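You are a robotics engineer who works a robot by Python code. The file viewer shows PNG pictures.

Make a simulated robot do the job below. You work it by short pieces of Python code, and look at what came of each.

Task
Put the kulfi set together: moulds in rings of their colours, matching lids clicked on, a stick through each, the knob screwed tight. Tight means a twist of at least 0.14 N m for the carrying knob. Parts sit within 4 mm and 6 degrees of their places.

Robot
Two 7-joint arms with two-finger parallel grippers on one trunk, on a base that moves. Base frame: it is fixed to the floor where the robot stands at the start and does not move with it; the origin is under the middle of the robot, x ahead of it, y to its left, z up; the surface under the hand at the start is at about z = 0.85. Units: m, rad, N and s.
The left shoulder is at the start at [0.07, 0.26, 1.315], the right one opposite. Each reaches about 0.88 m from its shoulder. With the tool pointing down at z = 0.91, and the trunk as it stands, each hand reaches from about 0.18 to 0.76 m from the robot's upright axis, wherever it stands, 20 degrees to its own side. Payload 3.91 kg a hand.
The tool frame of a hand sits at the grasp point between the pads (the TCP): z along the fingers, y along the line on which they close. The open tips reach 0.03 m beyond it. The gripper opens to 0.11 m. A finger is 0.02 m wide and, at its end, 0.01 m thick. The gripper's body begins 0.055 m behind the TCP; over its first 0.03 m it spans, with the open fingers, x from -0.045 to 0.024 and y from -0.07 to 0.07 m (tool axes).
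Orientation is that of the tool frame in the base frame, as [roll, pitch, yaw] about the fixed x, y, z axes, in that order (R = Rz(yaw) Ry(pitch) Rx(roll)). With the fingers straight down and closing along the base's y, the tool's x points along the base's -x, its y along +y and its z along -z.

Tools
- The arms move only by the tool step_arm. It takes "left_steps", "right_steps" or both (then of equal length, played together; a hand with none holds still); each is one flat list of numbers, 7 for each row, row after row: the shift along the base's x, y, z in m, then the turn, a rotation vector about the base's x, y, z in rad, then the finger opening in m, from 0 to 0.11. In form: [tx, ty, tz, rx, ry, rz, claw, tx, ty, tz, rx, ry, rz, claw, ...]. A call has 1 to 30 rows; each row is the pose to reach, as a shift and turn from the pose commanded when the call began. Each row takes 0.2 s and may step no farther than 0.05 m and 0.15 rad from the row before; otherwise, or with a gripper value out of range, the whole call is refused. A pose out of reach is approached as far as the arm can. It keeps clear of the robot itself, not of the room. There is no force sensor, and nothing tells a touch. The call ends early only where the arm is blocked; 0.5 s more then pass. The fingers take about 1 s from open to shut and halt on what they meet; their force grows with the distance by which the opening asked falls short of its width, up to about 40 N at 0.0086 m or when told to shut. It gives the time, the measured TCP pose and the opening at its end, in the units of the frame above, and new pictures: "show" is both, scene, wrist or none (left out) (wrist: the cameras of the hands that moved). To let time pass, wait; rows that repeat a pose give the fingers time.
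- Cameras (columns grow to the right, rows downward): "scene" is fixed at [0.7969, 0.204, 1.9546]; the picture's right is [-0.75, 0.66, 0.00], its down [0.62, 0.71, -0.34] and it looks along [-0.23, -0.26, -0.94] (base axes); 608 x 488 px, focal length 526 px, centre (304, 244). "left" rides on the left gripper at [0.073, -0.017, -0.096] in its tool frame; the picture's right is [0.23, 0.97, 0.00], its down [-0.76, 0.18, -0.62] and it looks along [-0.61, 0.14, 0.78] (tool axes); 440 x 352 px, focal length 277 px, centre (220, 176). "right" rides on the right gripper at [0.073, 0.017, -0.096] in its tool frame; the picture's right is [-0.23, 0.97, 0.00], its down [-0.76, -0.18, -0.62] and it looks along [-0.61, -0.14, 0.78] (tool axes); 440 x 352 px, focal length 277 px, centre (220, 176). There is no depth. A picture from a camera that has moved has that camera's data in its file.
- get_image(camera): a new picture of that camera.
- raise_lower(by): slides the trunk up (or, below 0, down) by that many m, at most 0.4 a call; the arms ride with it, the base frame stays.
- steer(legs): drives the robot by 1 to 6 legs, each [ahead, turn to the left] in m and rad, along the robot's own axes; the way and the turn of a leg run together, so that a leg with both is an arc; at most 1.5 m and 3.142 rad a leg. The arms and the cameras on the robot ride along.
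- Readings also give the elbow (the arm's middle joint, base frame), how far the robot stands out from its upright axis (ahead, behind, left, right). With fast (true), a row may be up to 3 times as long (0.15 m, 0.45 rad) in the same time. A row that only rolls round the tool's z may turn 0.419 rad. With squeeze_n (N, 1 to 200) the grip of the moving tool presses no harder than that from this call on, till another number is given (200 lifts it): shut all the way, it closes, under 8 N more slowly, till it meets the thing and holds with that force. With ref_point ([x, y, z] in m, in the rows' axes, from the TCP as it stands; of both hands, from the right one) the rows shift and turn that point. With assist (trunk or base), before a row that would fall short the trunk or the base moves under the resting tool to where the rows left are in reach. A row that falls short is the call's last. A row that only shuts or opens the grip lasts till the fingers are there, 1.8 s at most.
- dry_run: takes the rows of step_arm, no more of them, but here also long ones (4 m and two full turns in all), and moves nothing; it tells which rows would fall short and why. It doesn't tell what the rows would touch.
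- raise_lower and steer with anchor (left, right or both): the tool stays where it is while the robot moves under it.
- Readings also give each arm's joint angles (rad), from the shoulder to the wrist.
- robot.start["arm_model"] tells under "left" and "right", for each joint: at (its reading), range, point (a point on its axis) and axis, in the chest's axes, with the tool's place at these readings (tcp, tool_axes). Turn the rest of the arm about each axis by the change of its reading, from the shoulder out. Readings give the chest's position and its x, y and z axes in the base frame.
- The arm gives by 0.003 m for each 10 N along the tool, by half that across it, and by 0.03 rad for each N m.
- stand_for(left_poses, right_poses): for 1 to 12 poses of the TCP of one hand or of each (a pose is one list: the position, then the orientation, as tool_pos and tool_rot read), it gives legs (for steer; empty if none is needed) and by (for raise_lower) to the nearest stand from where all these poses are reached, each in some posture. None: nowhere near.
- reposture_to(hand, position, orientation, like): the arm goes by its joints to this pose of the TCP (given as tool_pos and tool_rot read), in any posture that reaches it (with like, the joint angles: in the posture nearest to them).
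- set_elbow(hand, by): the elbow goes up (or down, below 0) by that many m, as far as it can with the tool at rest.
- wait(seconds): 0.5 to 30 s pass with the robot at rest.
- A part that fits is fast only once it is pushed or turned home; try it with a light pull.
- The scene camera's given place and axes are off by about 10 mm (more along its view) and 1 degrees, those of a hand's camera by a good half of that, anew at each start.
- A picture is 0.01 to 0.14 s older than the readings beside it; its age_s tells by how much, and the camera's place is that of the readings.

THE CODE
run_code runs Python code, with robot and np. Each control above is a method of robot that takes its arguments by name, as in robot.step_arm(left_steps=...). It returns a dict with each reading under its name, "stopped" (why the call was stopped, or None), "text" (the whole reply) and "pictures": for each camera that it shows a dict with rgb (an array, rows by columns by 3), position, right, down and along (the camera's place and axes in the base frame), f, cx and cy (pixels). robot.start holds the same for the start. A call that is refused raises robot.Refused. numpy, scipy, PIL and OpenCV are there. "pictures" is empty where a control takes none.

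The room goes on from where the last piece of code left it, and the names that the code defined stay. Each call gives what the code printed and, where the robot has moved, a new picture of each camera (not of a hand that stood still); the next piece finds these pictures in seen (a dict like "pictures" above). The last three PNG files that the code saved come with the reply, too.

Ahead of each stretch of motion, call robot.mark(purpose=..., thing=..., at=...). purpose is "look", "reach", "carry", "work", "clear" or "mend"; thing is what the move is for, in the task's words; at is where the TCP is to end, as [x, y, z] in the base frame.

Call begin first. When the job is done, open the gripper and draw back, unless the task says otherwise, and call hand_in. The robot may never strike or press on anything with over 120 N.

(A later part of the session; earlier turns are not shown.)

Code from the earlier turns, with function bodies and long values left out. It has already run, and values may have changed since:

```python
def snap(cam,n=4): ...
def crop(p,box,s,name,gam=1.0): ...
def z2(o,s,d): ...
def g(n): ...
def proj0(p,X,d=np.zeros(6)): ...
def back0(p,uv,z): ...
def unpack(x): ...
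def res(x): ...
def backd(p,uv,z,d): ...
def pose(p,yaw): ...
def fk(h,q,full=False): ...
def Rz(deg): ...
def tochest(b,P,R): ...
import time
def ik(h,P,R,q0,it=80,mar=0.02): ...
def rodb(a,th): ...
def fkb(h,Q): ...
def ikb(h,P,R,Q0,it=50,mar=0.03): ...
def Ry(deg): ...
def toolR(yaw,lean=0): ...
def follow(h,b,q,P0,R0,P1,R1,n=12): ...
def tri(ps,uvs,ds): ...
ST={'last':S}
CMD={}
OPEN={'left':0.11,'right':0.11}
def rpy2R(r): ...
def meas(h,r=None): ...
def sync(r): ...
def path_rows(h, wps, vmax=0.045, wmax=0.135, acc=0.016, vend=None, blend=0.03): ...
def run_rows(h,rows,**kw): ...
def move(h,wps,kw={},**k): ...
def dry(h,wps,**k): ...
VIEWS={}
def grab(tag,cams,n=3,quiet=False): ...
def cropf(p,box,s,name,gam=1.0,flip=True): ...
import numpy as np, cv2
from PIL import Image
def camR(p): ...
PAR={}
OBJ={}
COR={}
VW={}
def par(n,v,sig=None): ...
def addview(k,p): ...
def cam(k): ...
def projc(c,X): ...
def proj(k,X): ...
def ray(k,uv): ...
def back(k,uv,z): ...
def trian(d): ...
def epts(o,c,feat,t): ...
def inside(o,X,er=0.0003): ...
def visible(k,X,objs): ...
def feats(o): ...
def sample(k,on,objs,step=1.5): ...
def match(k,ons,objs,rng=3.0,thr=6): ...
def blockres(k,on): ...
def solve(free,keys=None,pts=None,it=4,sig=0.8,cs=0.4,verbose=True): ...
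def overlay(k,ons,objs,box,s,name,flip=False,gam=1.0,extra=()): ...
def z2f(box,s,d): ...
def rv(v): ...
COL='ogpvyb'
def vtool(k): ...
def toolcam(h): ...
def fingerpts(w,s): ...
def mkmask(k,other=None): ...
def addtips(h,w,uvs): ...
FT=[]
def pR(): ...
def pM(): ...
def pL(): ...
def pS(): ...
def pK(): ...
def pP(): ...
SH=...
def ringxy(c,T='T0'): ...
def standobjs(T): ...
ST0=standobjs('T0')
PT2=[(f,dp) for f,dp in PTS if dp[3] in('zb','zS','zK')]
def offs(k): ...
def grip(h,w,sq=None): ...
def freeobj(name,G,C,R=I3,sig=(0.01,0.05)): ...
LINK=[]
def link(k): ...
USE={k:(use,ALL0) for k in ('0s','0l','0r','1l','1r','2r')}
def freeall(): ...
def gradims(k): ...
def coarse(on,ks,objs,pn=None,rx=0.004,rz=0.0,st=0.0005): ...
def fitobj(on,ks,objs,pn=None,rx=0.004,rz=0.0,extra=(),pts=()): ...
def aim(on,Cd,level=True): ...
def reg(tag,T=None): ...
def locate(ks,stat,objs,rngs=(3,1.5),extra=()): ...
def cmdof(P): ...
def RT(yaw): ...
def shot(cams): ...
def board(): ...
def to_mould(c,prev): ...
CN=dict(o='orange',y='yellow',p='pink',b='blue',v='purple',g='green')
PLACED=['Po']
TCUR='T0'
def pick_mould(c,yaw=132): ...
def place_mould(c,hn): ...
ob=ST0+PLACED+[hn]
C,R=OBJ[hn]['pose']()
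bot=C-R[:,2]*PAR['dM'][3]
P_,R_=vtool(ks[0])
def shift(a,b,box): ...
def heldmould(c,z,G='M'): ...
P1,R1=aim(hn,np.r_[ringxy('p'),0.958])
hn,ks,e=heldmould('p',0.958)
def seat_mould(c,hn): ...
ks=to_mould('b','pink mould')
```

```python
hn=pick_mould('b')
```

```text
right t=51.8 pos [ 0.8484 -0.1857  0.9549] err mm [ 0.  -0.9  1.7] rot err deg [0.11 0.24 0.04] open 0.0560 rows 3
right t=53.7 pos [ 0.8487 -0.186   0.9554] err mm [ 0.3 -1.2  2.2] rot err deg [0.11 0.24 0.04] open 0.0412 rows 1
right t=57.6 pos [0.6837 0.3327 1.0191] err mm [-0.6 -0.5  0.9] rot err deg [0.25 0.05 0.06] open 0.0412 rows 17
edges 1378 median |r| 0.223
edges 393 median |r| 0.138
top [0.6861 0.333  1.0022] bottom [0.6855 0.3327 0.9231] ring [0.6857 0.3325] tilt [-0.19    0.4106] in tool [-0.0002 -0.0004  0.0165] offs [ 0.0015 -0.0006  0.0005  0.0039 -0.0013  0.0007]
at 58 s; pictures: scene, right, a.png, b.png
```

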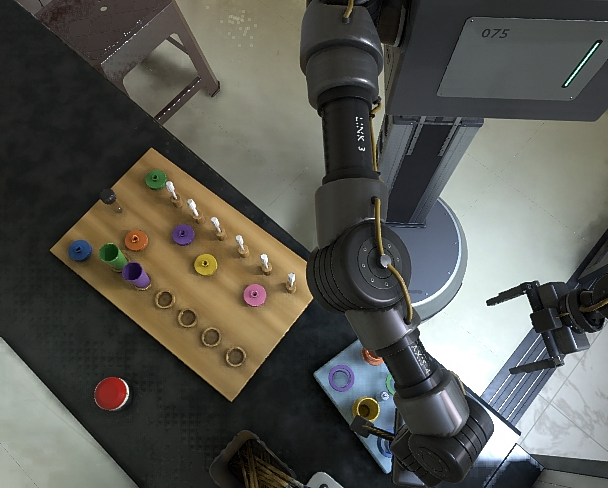

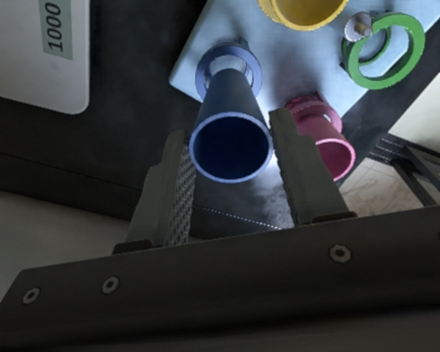

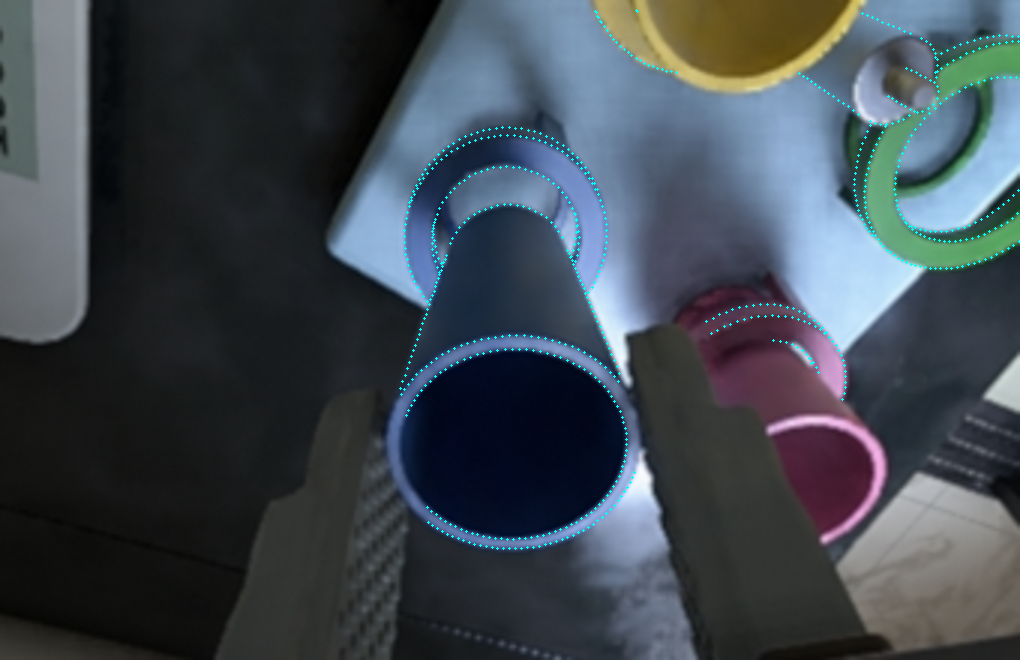

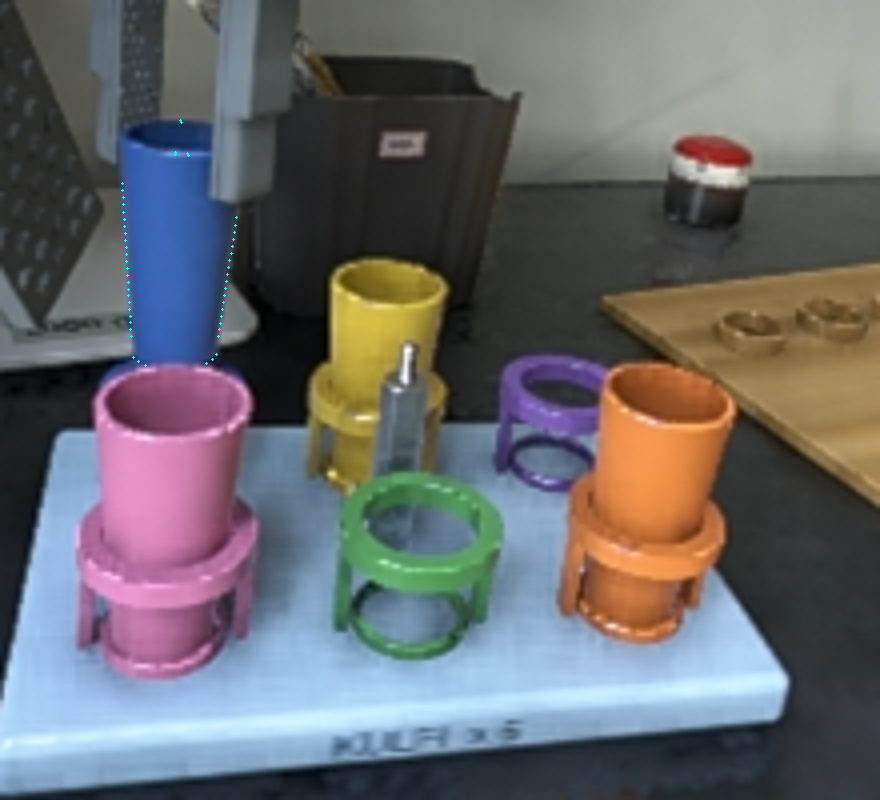

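```python
def place_mould(c,hn):
    xy=ringxy(c,TCUR); P1,R1=aim(hn,np.r_[xy,0.9585])
    robot.mark(purpose='carry',thing=CN[c]+' mould',at=(P1-[0,0,0.0087]).tolist())
    move('right',[(P1+[0,0,0.034],R1,None),(P1,R1,None,0.02)],blend=0.004)
    hn,ks,e=heldmould(c,0.9585)
    assert e<0.002
    seat_mould(c,hn)
place_mould('b',hn)
ks=to_mould('v','blue mould')
```

```text
right t=58.8 pos [0.6835 0.3313 0.9756] err mm [-0.4 -1.4  1.1] rot err deg [ 0.2  -0.04 -0.11] open 0.0412 rows 3
edges 1214 median |r| 0.247
edges 312 median |r| 0.147
top err [-0.3 -0.2] z 0.9585 foot err [ 0.1 -0.5] tilt [-0.2131 -0.2635] offs [ 0.0012 -0.0007  0.0003  0.0009 -0.0008 -0.0015]
right t=59.7 pos [0.6843 0.3321 0.9673] err mm [ 0.5 -1.1  1.5] rot err deg [ 0.2  -0.04 -0.11] open 0.0412 rows 3
edges 1162 median |r| 0.252
edges 291 median |r| 0.123
top err [-0.1  0.4] z 0.9506 foot err [0.3 0.1] tilt [-0.1816 -0.3002] offs [ 0.0014 -0.0006  0.001   0.0022 -0.0008 -0.0014]
right t=60.5 pos [0.6844 0.3323 0.967 ] err mm [ 0.6 -0.9  1.2] rot err deg [ 0.2  -0.04 -0.11] open 0.0560 rows 1
right t=65.0 pos [ 0.8613 -0.2492  0.9907] err mm [-0.7 -0.8  1.5] rot err deg [ 0.   -0.09 -0.08] open 0.0620 rows 18
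edges 386 median |r| 0.163
mould v [ 0.8639 -0.25  ] coarse [ 0.0005 -0.0015  0.    ] offs [ 0.0012 -0.0002  0.0006 -0.001   0.0001  0.0007]
at 65 s; pictures: scene, right, b.png, a.png
```

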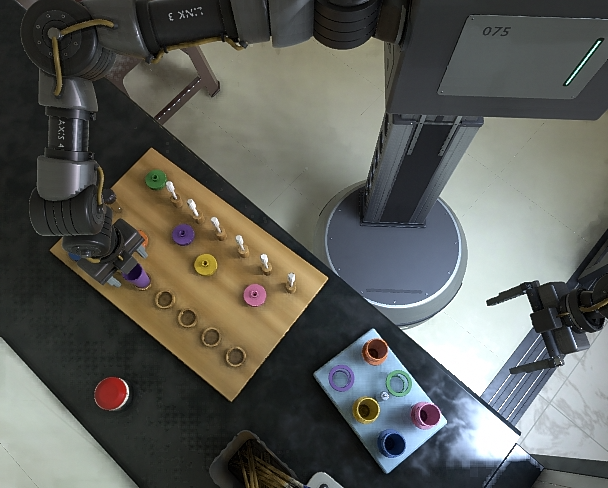

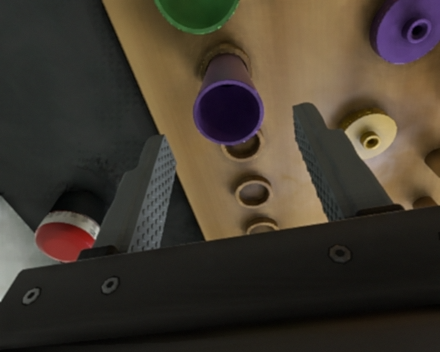

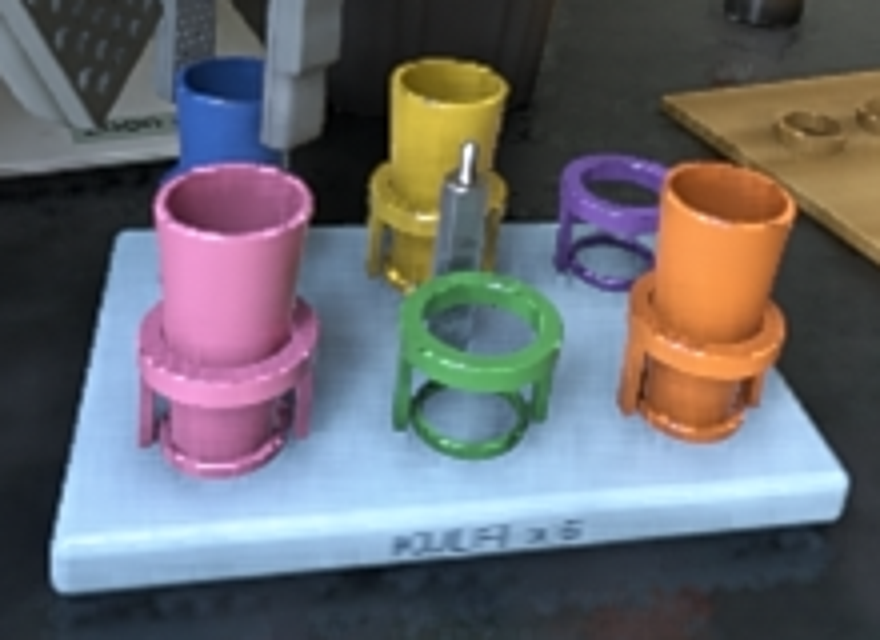

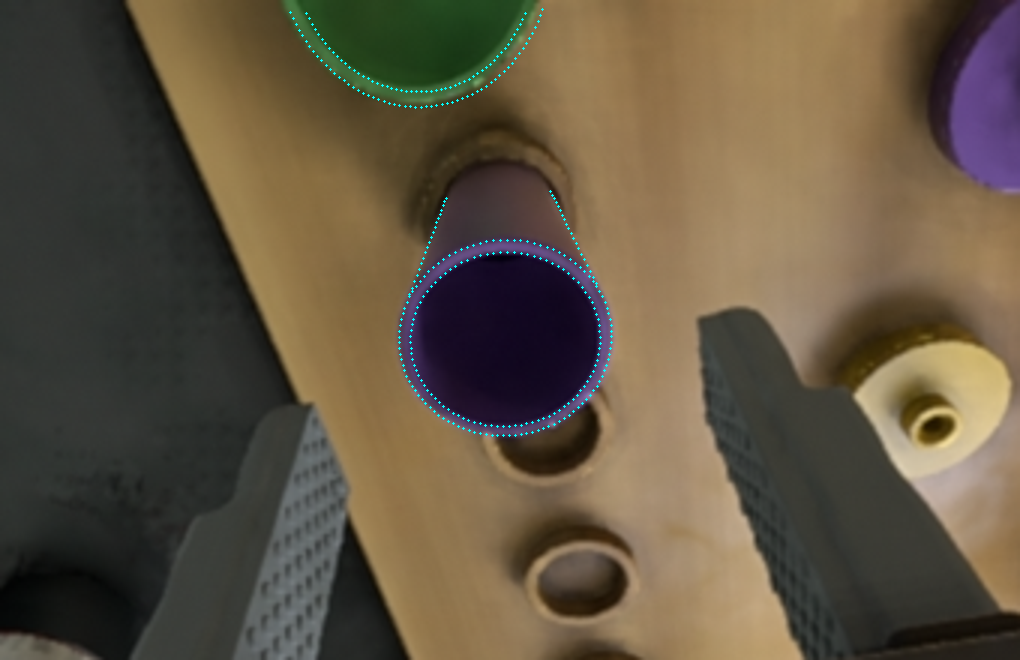

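```python
_pr=path_rows
def path_rows(h,wps,**k):
    rows=_pr(h,wps,**k); cur=OPEN[h]; tg=[w[2] for w in wps if w[2] is not None]
    # the opening changes in clean steps, no creeping
    vals=[cur]+tg; j=0
    for i in range(len(rows)):
        while j<len(vals)-1 and (abs(vals[j+1]-vals[j])<1e-9 or (abs(rows[i,6]-vals[j])>0.1*abs(vals[j+1]-vals[j]) and (rows[i,6]-vals[j])*(vals[j+1]-vals[j])>0)): j+=1
        rows[i,6]=vals[j]
    return rows
def to_mould(c,prev):
    p=CMD['right'][0]; tgt=cmdof(np.r_[PAR['pM'+c],0.99])
    robot.mark(purpose='clear',thing=prev,at=(p+[0,0,0.04]).tolist())
    grip('right',0.056)
    robot.mark(purpose='reach',thing=CN[c]+' mould',at=[tgt[0],tgt[1],0.953])
    move('right',[(np.r_[p[:2],1.015],None,None),(tgt+[0,0,0.02],RT(102),None),(tgt,None,None)],blend=0.02)
    ks=shot(['right','left']); k=ks[0]; ob=board()
    b=coarse('M'+c,[k],ob,'pM'+c,rx=0.003); st=[n for n in ob if n[0] in 'M']
    locate([k],st,ob,rngs=(2.5,1.5),extra=['pM'+c])
    print('mould',c,PAR['pM'+c],'coarse',b,'offs',offs(k))
    overlay(k,st,ob,(60,0,400,220),3,'a.png')
    return ks
hn=pick_mould('v')
C,R=OBJ[hn]['pose'](); assert np.linalg.norm(C[:2]-ringxy('v'))<0.003 and np.linalg.norm(PAR['o'+hn][3:])<0.04
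place_mould('v',hn)
ks=to_mould('g','purple mould')
```

```text
right t=66.1 pos [ 0.8619 -0.251   0.955 ] err mm [-0.7 -1.4  1.7] rot err deg [-0.03  0.04 -0.08] open 0.0555 rows 3
right t=68.2 pos [ 0.8622 -0.2513  0.9547] err mm [-0.4 -1.7  1.4] rot err deg [-0.06  0.2   0.04] open 0.0413 rows 1
right t=71.9 pos [0.6742 0.1828 1.0193] err mm [-0.4 -1.   1.1] rot err deg [0.09 0.14 0.  ] open 0.0413 rows 16
edges 1191 median |r| 0.208
edges 415 median |r| 0.110
top [0.6754 0.1838 1.0028] bottom [0.6749 0.1837 0.9237] ring [0.676  0.1831] tilt [-0.1083  0.3834] in tool [-0.0008 -0.0004  0.0157] offs [ 0.001  -0.0008  0.0003 -0.0001 -0.0007  0.0007]
right t=73.1 pos [0.6744 0.1816 0.9733] err mm [-0.7 -1.4 -0.6] rot err deg [0.33 0.05 0.01] open 0.0413 rows 3
edges 997 median |r| 0.213
edges 350 median |r| 0.141
top err [-0.2  0.1] z 0.9585 foot err [0.1 0.1] tilt [ 0.0084 -0.2275] offs [ 0.0008 -0.0006  0.0001  0.0021 -0.0005  0.0006]
right t=73.9 pos [0.6764 0.1812 0.9678] err mm [ 1.3 -1.8  2.6] rot err deg [0.33 0.05 0.01] open 0.0413 rows 3
edges 966 median |r| 0.208
edges 332 median |r| 0.130
top err [-0.   0.1] z 0.9506 foot err [0.2 0.1] tilt [-0.0509 -0.1635] offs [ 0.0009 -0.0006  0.0009  0.0032  0.0003 -0.    ]
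right t=74.7 pos [0.6765 0.1814 0.9676] err mm [ 1.4 -1.6  2.4] rot err deg [0.33 0.05 0.01] open 0.0559 rows 1
right t=78.4 pos [ 0.8746 -0.3132  0.9921] err mm [-0.7 -0.3  2.9] rot err deg [0.03 0.05 0.1 ] open 0.0559 rows 16
edges 320 median |r| 0.121
mould g [ 0.8776 -0.3156] coarse [ 0.001 -0.002  0.   ] offs [ 0.0011 -0.0004  0.001  -0.0012 -0.0013 -0.0006]
at 78 s; pictures: scene, right, b.png, a.png
```

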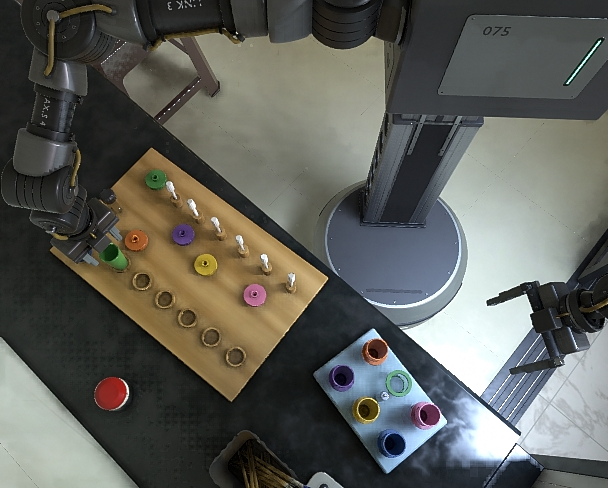

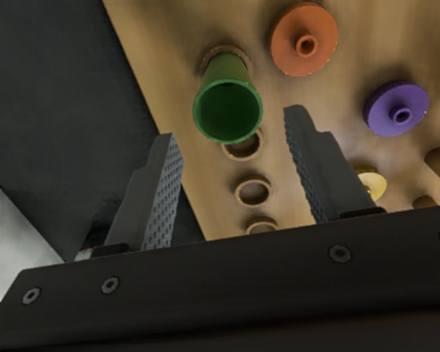

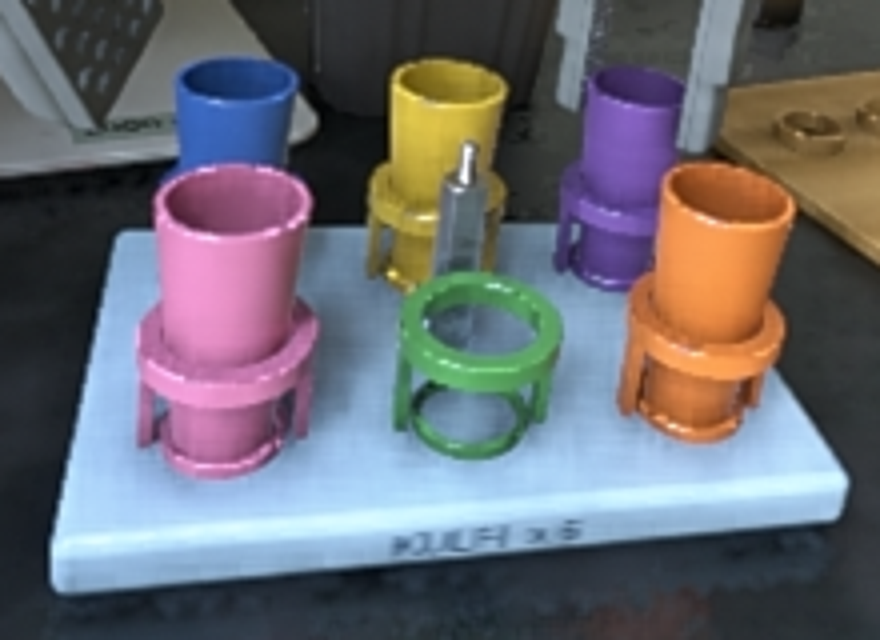

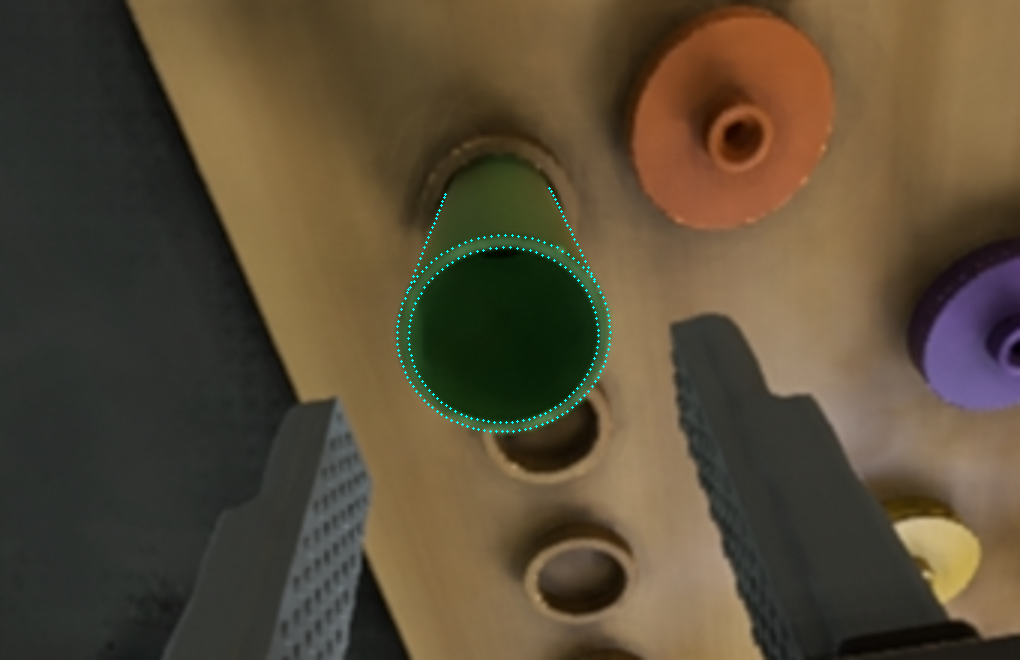

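```python
hn=pick_mould('g')
C,R=OBJ[hn]['pose'](); assert np.linalg.norm(C[:2]-ringxy('g'))<0.003 and np.linalg.norm(PAR['o'+hn][3:])<0.04
place_mould('g',hn)
```

```text
right t=79.5 pos [ 0.8754 -0.3161  0.9552] err mm [-1.  -1.1  2.1] rot err deg [-0.08  0.02  0.1 ] open 0.0559 rows 3
right t=81.4 pos [ 0.8755 -0.3161  0.9552] err mm [-0.9 -1.1  2.1] rot err deg [ 0.06 -0.07  0.1 ] open 0.0409 rows 1
right t=85.9 pos [0.5956 0.2618 1.0206] err mm [-0.1 -2.1  2.4] rot err deg [ 0.04 -0.15 -0.11] open 0.0409 rows 20
edges 1143 median |r| 0.218
edges 425 median |r| 0.184
top [0.597  0.2635 1.0032] bottom [0.5964 0.2632 0.9241] ring [0.5972 0.2633] tilt [-0.2706  0.4169] in tool [-0.0007 -0.0003  0.0162] offs [ 0.0014 -0.0011  0.0012 -0.0004 -0.0023 -0.003 ]
right t=87.1 pos [0.5957 0.2632 0.9744] err mm [-0.1 -0.4  0.9] rot err deg [ 0.03 -0.11 -0.22] open 0.0409 rows 3
edges 1061 median |r| 0.218
edges 353 median |r| 0.145
top err [0.  0.9] z 0.9584 foot err [0.2 0.7] tilt [-0.1353 -0.1364] offs [ 0.0013 -0.0001  0.0009  0.001  -0.0006 -0.0024]
right t=87.9 pos [0.5945 0.2616 0.9682] err mm [-1.1 -1.2  3.3] rot err deg [ 0.11 -0.19 -0.22] open 0.0409 rows 3
edges 1051 median |r| 0.225
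edges 338 median |r| 0.152
top err [-0.9 -0. ] z 0.9508 foot err [-0.6 -0.3] tilt [-0.1666 -0.2142] offs [ 0.0006 -0.0003  0.0019  0.0013 -0.0009 -0.0039]
at 88 s; pictures: scene, right, a.png, b.png
```

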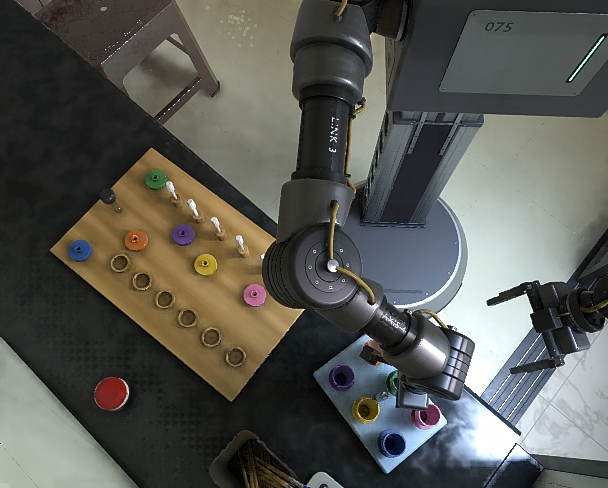

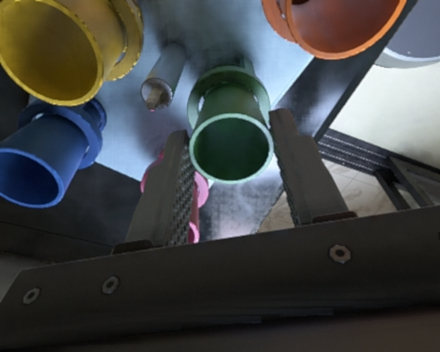

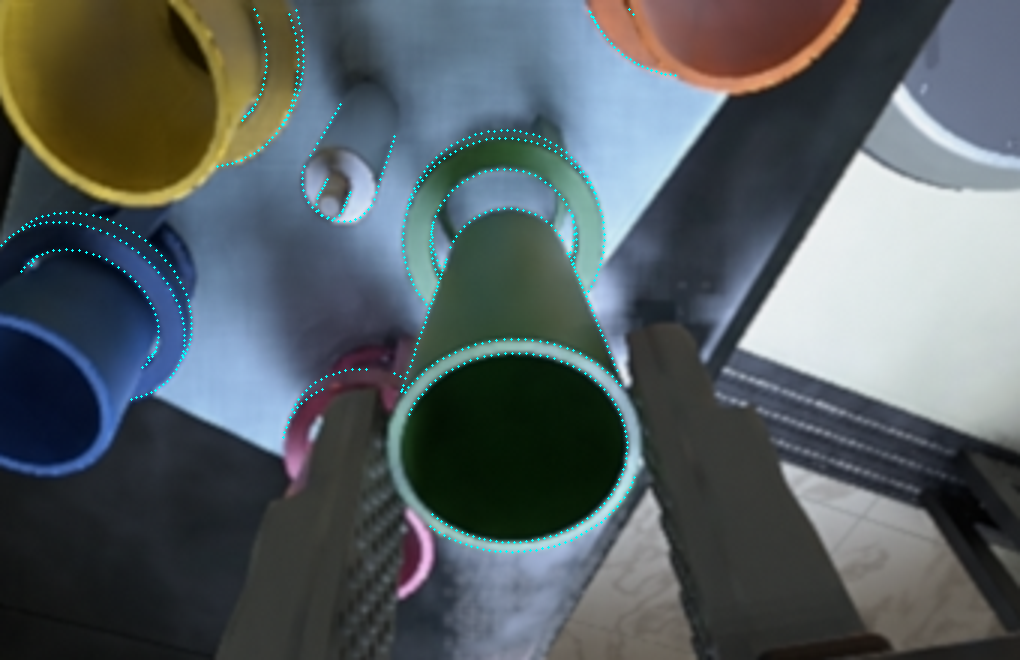

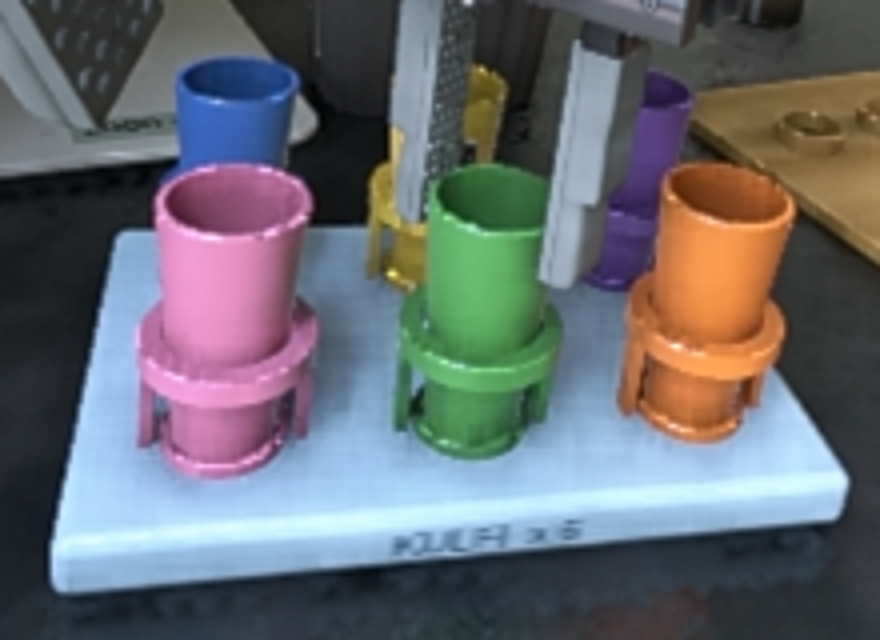

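```python
print(ST['last']['chest position'],ST['last']['left_tool_pos'])
HOV=[k for k in VW if k[-1]=='r' and abs(VW[k]['tool'][0][2]-0.99)<0.004 and VW[k]['tool'][0][1]<0.05]; print(HOV)
par('dL',[0.0238,0.013,0.0065,0.0037,0.008],[0.002,0.002,0.001,0.0007,0.002])
SH['L'].update(circ=[0,1,3,4],silonly=[4])
LIDS=['L'+c for c in COL]
for n in LIDS: OBJ[n].update(circ=[0,1,3,4],silonly=[4])
order='ypbvg'
for i,k in enumerate(HOV):
    ob=['M'+c for c in order[i:]]+LIDS+['S%d'%j for j in range(1,7)]+['K']
    USE[k]=([n for n in ob if n[0] in 'ML'],ob)
for rng in (4,3,2):
    for k in HOV: match(k,LIDS,USE[k][1],rng=rng)
    solve(['pL'+c for c in 'opyv']+['zL']+(['dL'] if rng<4 else []),keys=[(k,n) for k in HOV for n in LIDS],pts=[],it=3)
print(PAR['dL'],PAR['zL'])
a=overlay(HOV[-1],LIDS,USE[HOV[-1]][1],(250,0,440,150),5,None); b=overlay(HOV[2],LIDS,USE[HOV[2]][1],(320,0,440,150),5,None)
Image.fromarray(np.hstack([a,b])).save('a.png')
a=overlay(HOV[-1],[],[],(250,0,440,150),5,None,gam=0.7); b=overlay(HOV[1],[],[],(320,40,440,190),5,None,gam=0.7)
Image.fromarray(np.hstack([a,b])).save('b.png')
```

```text
[0.1518, -0.0597, 1.4067] [0.4167, 0.3211, 1.0747]
['6r', '9r', '15r', '19r', '23r']
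edges 1501 median |r| 0.340
edges 1489 median |r| 0.243
edges 1478 median |r| 0.193
[0.0239 0.0127 0.0065 0.0034 0.0062] [0.8755]
at 88 s; pictures: a.png, b.png
```

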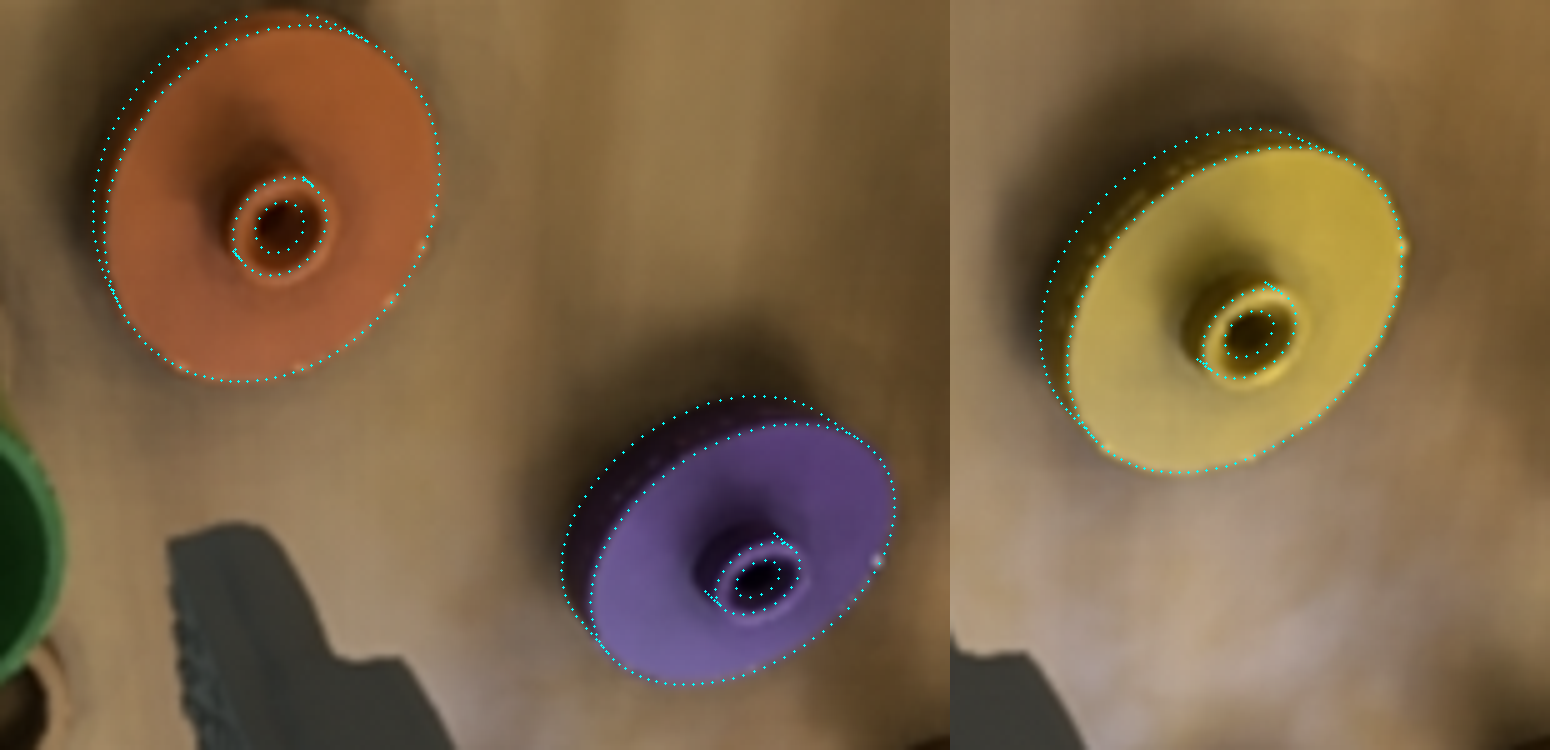

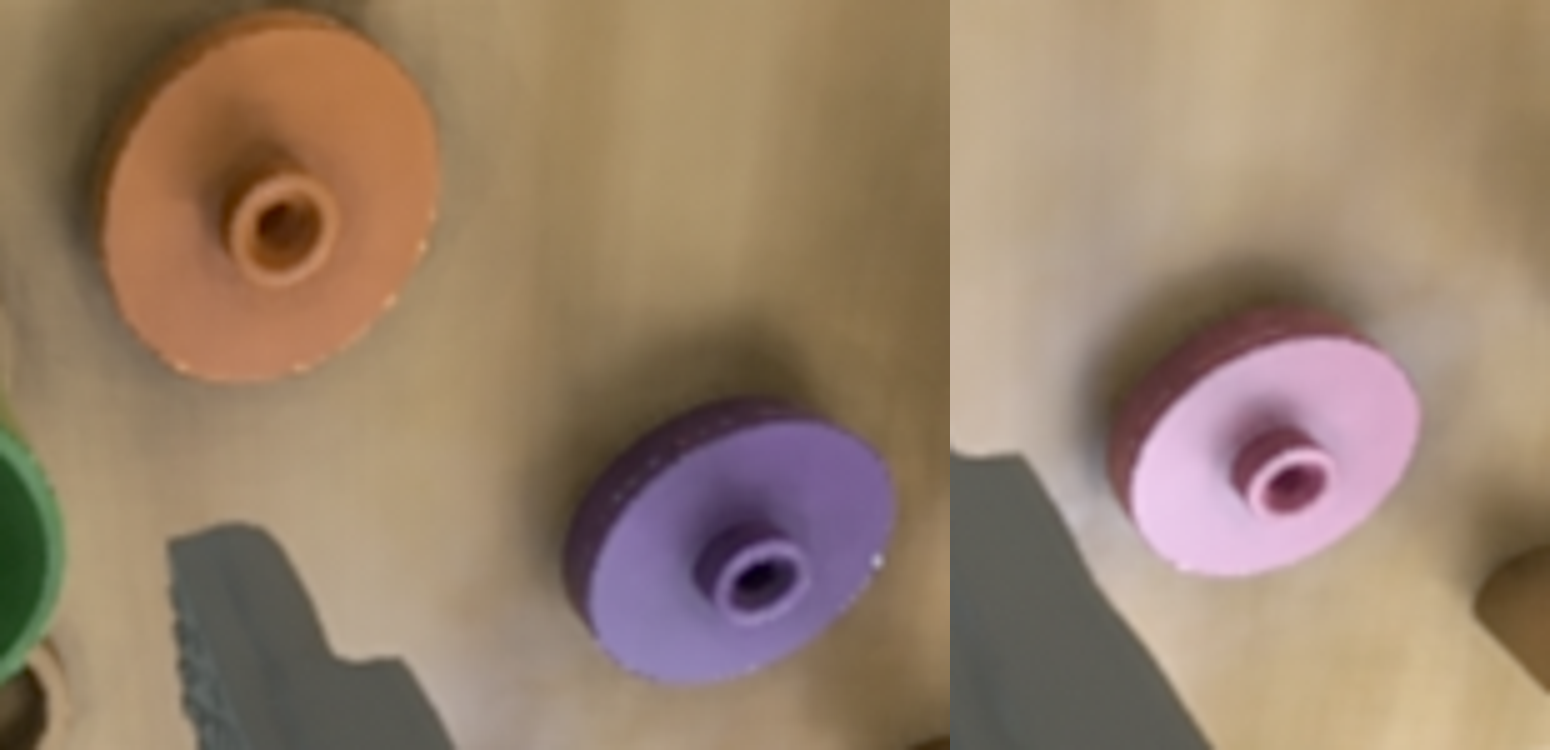

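```python
par('dL',[0.0239,0.012,0.0073,0.005,0.009],[0.002,0.002,0.001,0.001,0.002]); PAR['zL'][0]=0.8783
for rng in (2,1.5):
    for k in HOV: match(k,LIDS,USE[k][1],rng=rng)
    solve(['pL'+c for c in 'opyv']+['zL','dL'],keys=[(k,n) for k in HOV for n in LIDS],pts=[],it=3)
print(PAR['dL'],PAR['zL'])
for k in HOV: USE[k]=([n for n in USE[k][1] if n[0] in 'ML'],USE[k][1])
for k in USE:
    hs=[on for (kk,on) in COR if kk==k and on[0]=='h']; USE[k]=(list(dict.fromkeys(USE[k][0]+hs)),USE[k][1])
COR.pop(('6l','Po'),None)
t=time.time()
for rng in (1.5,1.5):
    for k in USE: match(k,*USE[k],rng=rng)
    sd=solve([n for n in freeall() if not n.startswith('oP')],pts=PT2+FT+LINK,it=2)
print(time.time()-t)
for n in ['mscene','mleft','mright','OFF','ftip','zM','zR','zL','zb','zpost','zS','zK','pK','dR','dM','dL','dP','T0','grid']+['pL'+c for c in COL]+['pS%d'%i for i in range(1,7)]: print(n,PAR[n],np.round(sd[n]*1e3,1))
for n in PAR:
    if n.startswith('oh'): print(n,PAR[n])
a=overlay(HOV[-1],LIDS,USE[HOV[-1]][1],(250,0,440,150),5,None); b=overlay(HOV[2],LIDS,USE[HOV[2]][1],(320,0,440,150),5,None)
Image.fromarray(np.hstack([a,b])).save('a.png')
```

```text
edges 1544 median |r| 0.176
edges 1538 median |r| 0.172
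[0.0239 0.0126 0.0074 0.0052 0.0086] [0.8777]
edges 40037 median |r| 0.194
edges 40307 median |r| 0.188
53.832942485809326
mscene [-0.0027 -0.0031 -0.0131 -0.0105  0.0028 -0.0137 -0.0005] [1.9 1.8 2.1 1.7 1.6 0.7 1.9]
mleft [ 0.0021  0.0022  0.0068 -0.0031 -0.0068  0.0053  0.0017] [0.2 0.4 0.6 1.1 1.1 0.9 1.2]
mright [-0.0045  0.0011 -0.0028 -0.0015 -0.0097  0.0071  0.003 ] [0.2 0.4 0.5 0.6 0.7 0.6 1. ]
OFF [ 0.0005 -0.0004  0.0009  0.0005 -0.0005 -0.0001] [0.2 0.2 0.2 0.6 0.6 0.6]
ftip [0.0095 0.0295 0.0011] [0.1 0.6 0.2]
zM [0.9392] [0.6]
zR [0.9095] [0.6]
zL [0.88] [0.6]
zb [0.8569] [0.9]
zpost [0.9475] [0.6]
zS [0.9598] [0.9]
zK [0.9386] [1.7]
pK [ 0.8077 -0.4262] [1.1 1. ]
dR [0.0253 0.0186 0.0074] [0. 0. 0.]
dM [0.0207 0.0185 0.0145 0.0789] [0.  0.  0.  0.2]
dL [0.0238 0.0122 0.0074 0.0051 0.0085] [0.  0.2 0.1 0.1 0.1]
dP [0.0028 0.0132 0.0079] [0.  0.2 0. ]
T0 [ 0.6384  0.2606 -0.0642] [0.2 0.3 0.6]
grid [0.042  0.0751] [0.  0.1]
pLo [ 0.8197 -0.3355] [0.3 0.4]
pLg [ 0.6996 -0.4301] [0.4 0.5]
pLp [ 0.6969 -0.0672] [0.3 0.3]
pLv [ 0.732  -0.2788] [0.3 0.4]
pLy [ 0.7363 -0.1904] [0.3 0.3]
pLb [ 0.928  -0.3962] [0.5 0.5]
pS1 [ 0.6927 -0.351 ] [0.8 0.7]
pS2 [ 0.6835 -0.2886] [0.7 0.7]
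pS3 [ 0.6698 -0.2241] [0.7 0.6]
pS4 [ 0.6563 -0.1591] [0.7 0.6]
pS5 [ 0.642  -0.0951] [1.1 1.1]
pS6 [ 0.625  -0.0291] [0.5 0.6]
oh4 [ 0.5922  0.1885  1.0025 -0.0204  0.0186]
oh5 [ 0.5923  0.1882  0.9519 -0.0055 -0.0085]
oh7 [ 0.6801  0.2576  1.0027 -0.0008  0.0037]
oh8 [ 0.6813  0.2582  0.9519 -0.005  -0.0047]
oh10 [ 0.6013  0.3393  1.0036  0.0059 -0.0057]
oh11 [ 0.6007  0.3388  0.9562 -0.029  -0.0129]
oh12 [ 0.6014  0.3376  0.9611 -0.0215  0.0157]
oh13 [ 0.601   0.3377  0.9592  0.0063 -0.0002]
oh14 [ 0.6008  0.3387  0.9515  0.0024 -0.0049]
oh16 [ 0.6855  0.3332  1.0034 -0.0038  0.0064]
oh17 [ 0.6849  0.3325  0.9595 -0.0034 -0.005 ]
oh18 [ 0.6851  0.3332  0.9516 -0.0025 -0.006 ]
oh20 [ 0.6749  0.1836  1.0039 -0.0024  0.0057]
oh21 [ 0.6753  0.183   0.9596 -0.0004 -0.0049]
oh22 [ 0.6755  0.1831  0.9516  0.0001 -0.0041]
oh24 [ 0.5962  0.2635  1.0042 -0.0053  0.0063]
oh25 [ 0.5964  0.2642  0.9593 -0.0025 -0.0028]
oh26 [ 0.5955  0.2633  0.9518 -0.003  -0.0043]
at 88 s; pictures: a.png
```

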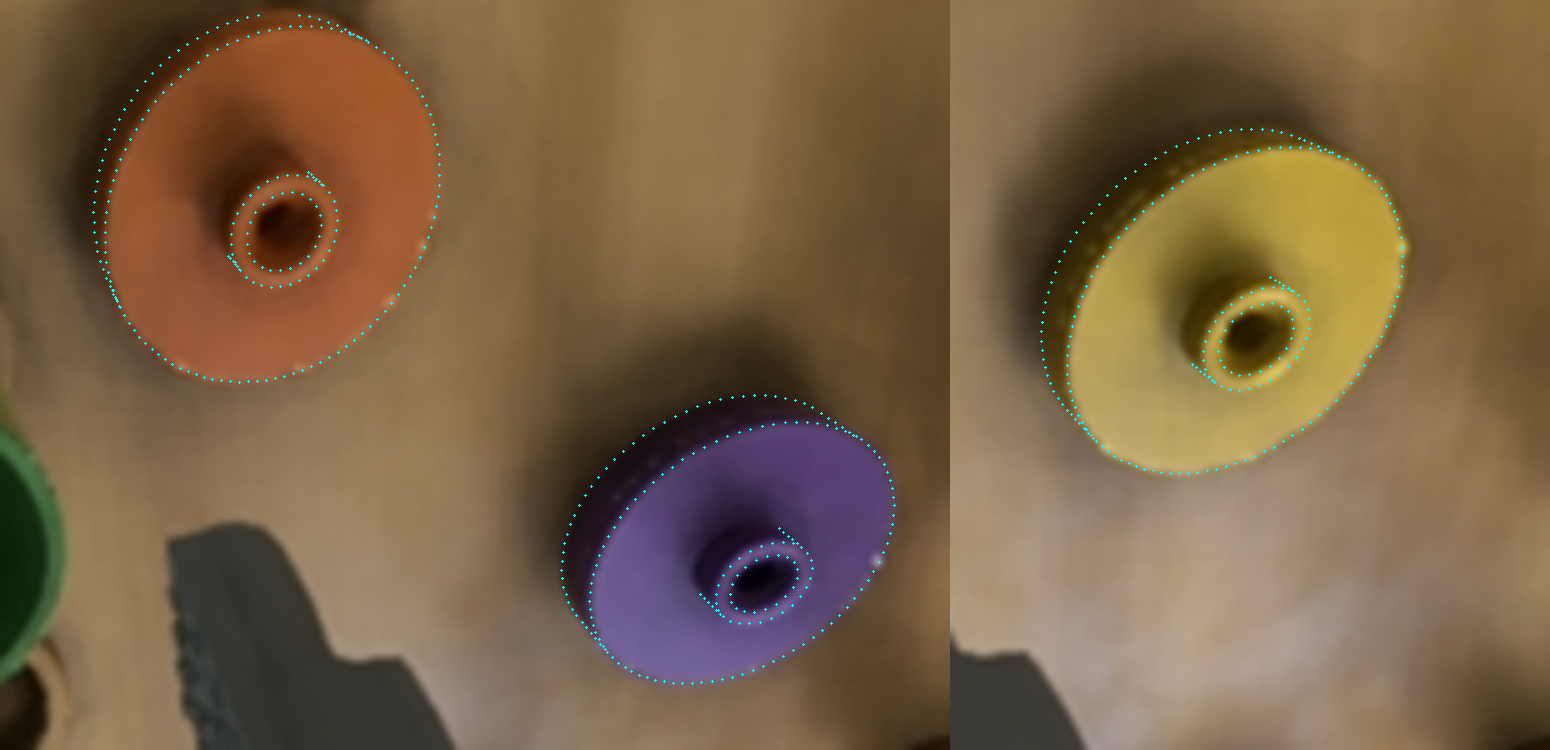

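```python
def toolov(k,kr,box,s,name,gam=0.6):
    P_,R_=vtool(kr); a=255*(np.clip(VW[k]['rgb'],0,255)/255)**gam
    im=Image.fromarray(a.astype(np.uint8)).crop(box); im=np.array(im.resize((int(im.width*s),int(im.height*s)),Image.BICUBIC))
    def pt(X): return tuple(np.round((proj(k,P_+R_@np.array(X))[0]-box[:2])*s).astype(int).tolist())
    cs=[(-0.045,-0.07),(0.024,-0.07),(0.024,0.07),(-0.045,0.07)]
    for i in range(4): cv2.line(im,pt((*cs[i],-0.055)),pt((*cs[(i+1)%4],-0.055)),(0,255,255),1)
    cv2.drawMarker(im,pt(toolcam('right')[0]),(255,0,0),cv2.MARKER_CROSS,11,1)
    for dz in (0.01,0.02,0.03): cv2.drawMarker(im,pt(toolcam('right')[0]+[0,0,dz]),(255,255,0),cv2.MARKER_CROSS,7,1)
    Image.fromarray(im[::-1,::-1].copy() if k[-1]=='l' else im).save(name)
toolov('26l','26r',(100,90,340,260),5,'a.png'); toolov('22l','22r',(90,110,300,250),6,'b.png'); toolov('0s','0r',(160,0,280,140),7,'c.png')
print(toolcam('right')[0])
```

```text
[ 0.0749  0.0128 -0.0989]
at 88 s; pictures: a.png, b.png, c.png
```

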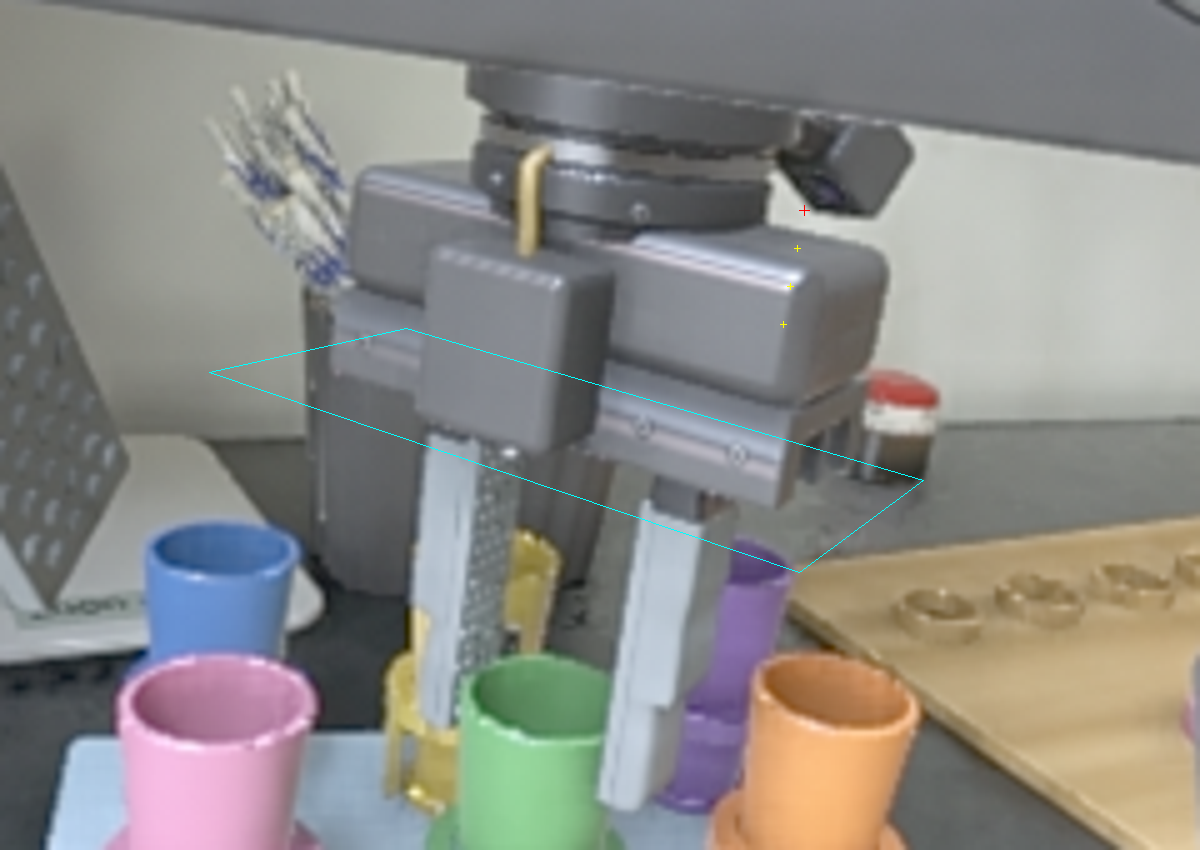

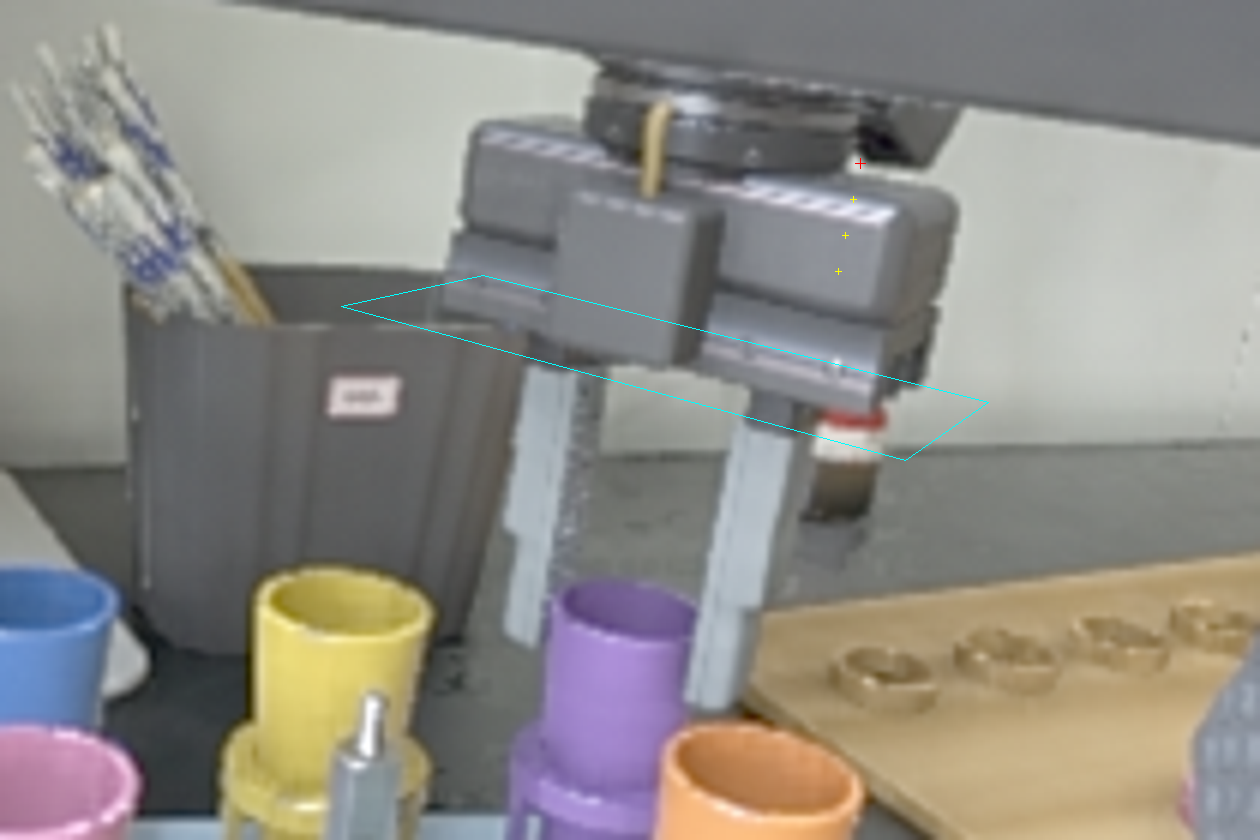

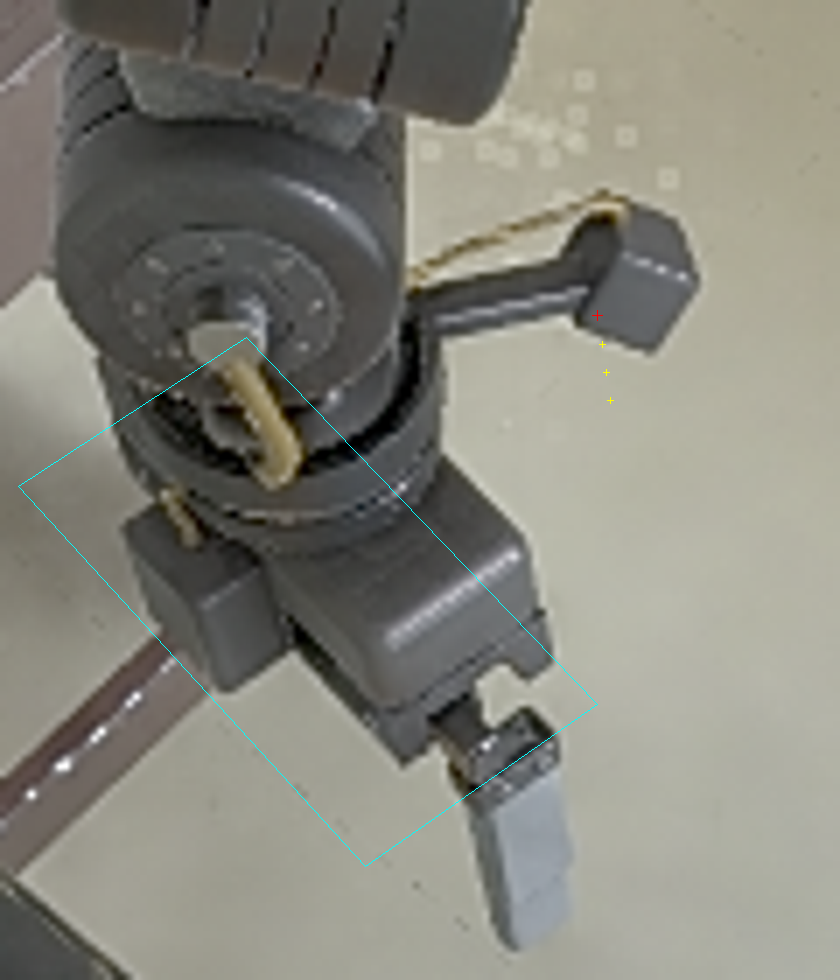

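```python
def rectd(u,w,u0,u1,w0): return np.hypot(max(u0-u,u-u1,0),max(abs(w)-w0,0))
def clear_at(xy,yaw,obst):
    f=np.array([np.cos(np.radians(yaw)),np.sin(np.radians(yaw))]); l=np.array([-f[1],f[0]]); m=1
    for p,r in obst:
        u,w=(p-xy)@f,(p-xy)@l; m=min(m,rectd(u,w,-0.025,0.025,0.065)-r,rectd(u,w,0,0.046,0.02)-r)
    return m
obst=[(PAR['pS%d'%i],0.007) for i in range(1,7)]+[(PAR['pK'],0.015)]
ys_=list(range(10,215,10)); print('yaw ',' '.join('%3d'%y for y in ys_))
for c in COL: print(c,'  ',' '.join('%3.0f'%(1e3*clear_at(PAR['pL'+c],y,obst)) for y in ys_))
Bn=(0.152,-0.0605,47.6,1.40)
for c,y in [('p',25),('p',170),('y',45),('y',160),('v',20),('g',132),('g',90),('o',132),('b',110)]:
    q,e=ik('right',*tochest(Bn,np.r_[PAR['pL'+c],0.891],toolR(y)),ST['last']['right_joint angles']); print(c,y,np.round(q,2),round(e,4))
```

```text
yaw   10  20  30  40  50  60  70  80  90 100 110 120 130 140 150 160 170 180 190 200 210
o      7   9  17  28  37  45  49  51  51  47  41  33  22  12   7   9  11  11   7   9  17
g      7   5   4  14  24  25  22  24  26  26  24  22  25  24  13   4   5   7   7   5   4
p     27  23  12   5   8   9   9   5  -4  -7  -7  -7  -7  -7   2  10  10   5   6   8   9
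v     18  10   7  10   7   1  -6  -7  -7  -7  -7  -7  -7  -1   5  -1  -7  -4  -3  -4  -6
y     39  32  22  12  10  13  14  12   2  -1   2   2   1  -1   9  19  21  18  18  21  21
b     84  83  79  71  61  51  43  40  41  44  43  40  40  44  53  60  59  60  63  62  60
p 25 [ 1.12  1.03 -1.91  1.85 -0.91 -0.4   2.68] 0.0002
p 170 [ 1.38  0.94 -2.34  1.86 -0.69 -0.34  0.24] 0.0
y 45 [ 1.13  1.31 -2.05  1.81 -0.7  -0.3   2.01] 0.0001
y 160 [ 1.35  1.26 -2.35  1.82 -0.6  -0.27  0.05] 0.0
v 20 [ 1.05  1.47 -2.08  1.79 -0.55 -0.24  2.25] 0.0
g 132 [ 1.13  1.67 -2.47  1.68 -0.23 -0.06  0.03] 0.0
g 90 [ 1.08  1.66 -2.43  1.68 -0.22 -0.06  0.77] 0.0001
o 132 [ 1.28  1.44 -2.35  1.44 -0.5   0.08  0.16] 0.0
b 110 [ 1.03  1.23 -2.32  0.75 -0.37  0.61  0.51] 0.0
at 88 s; pictures: none, as the robot has not moved
```

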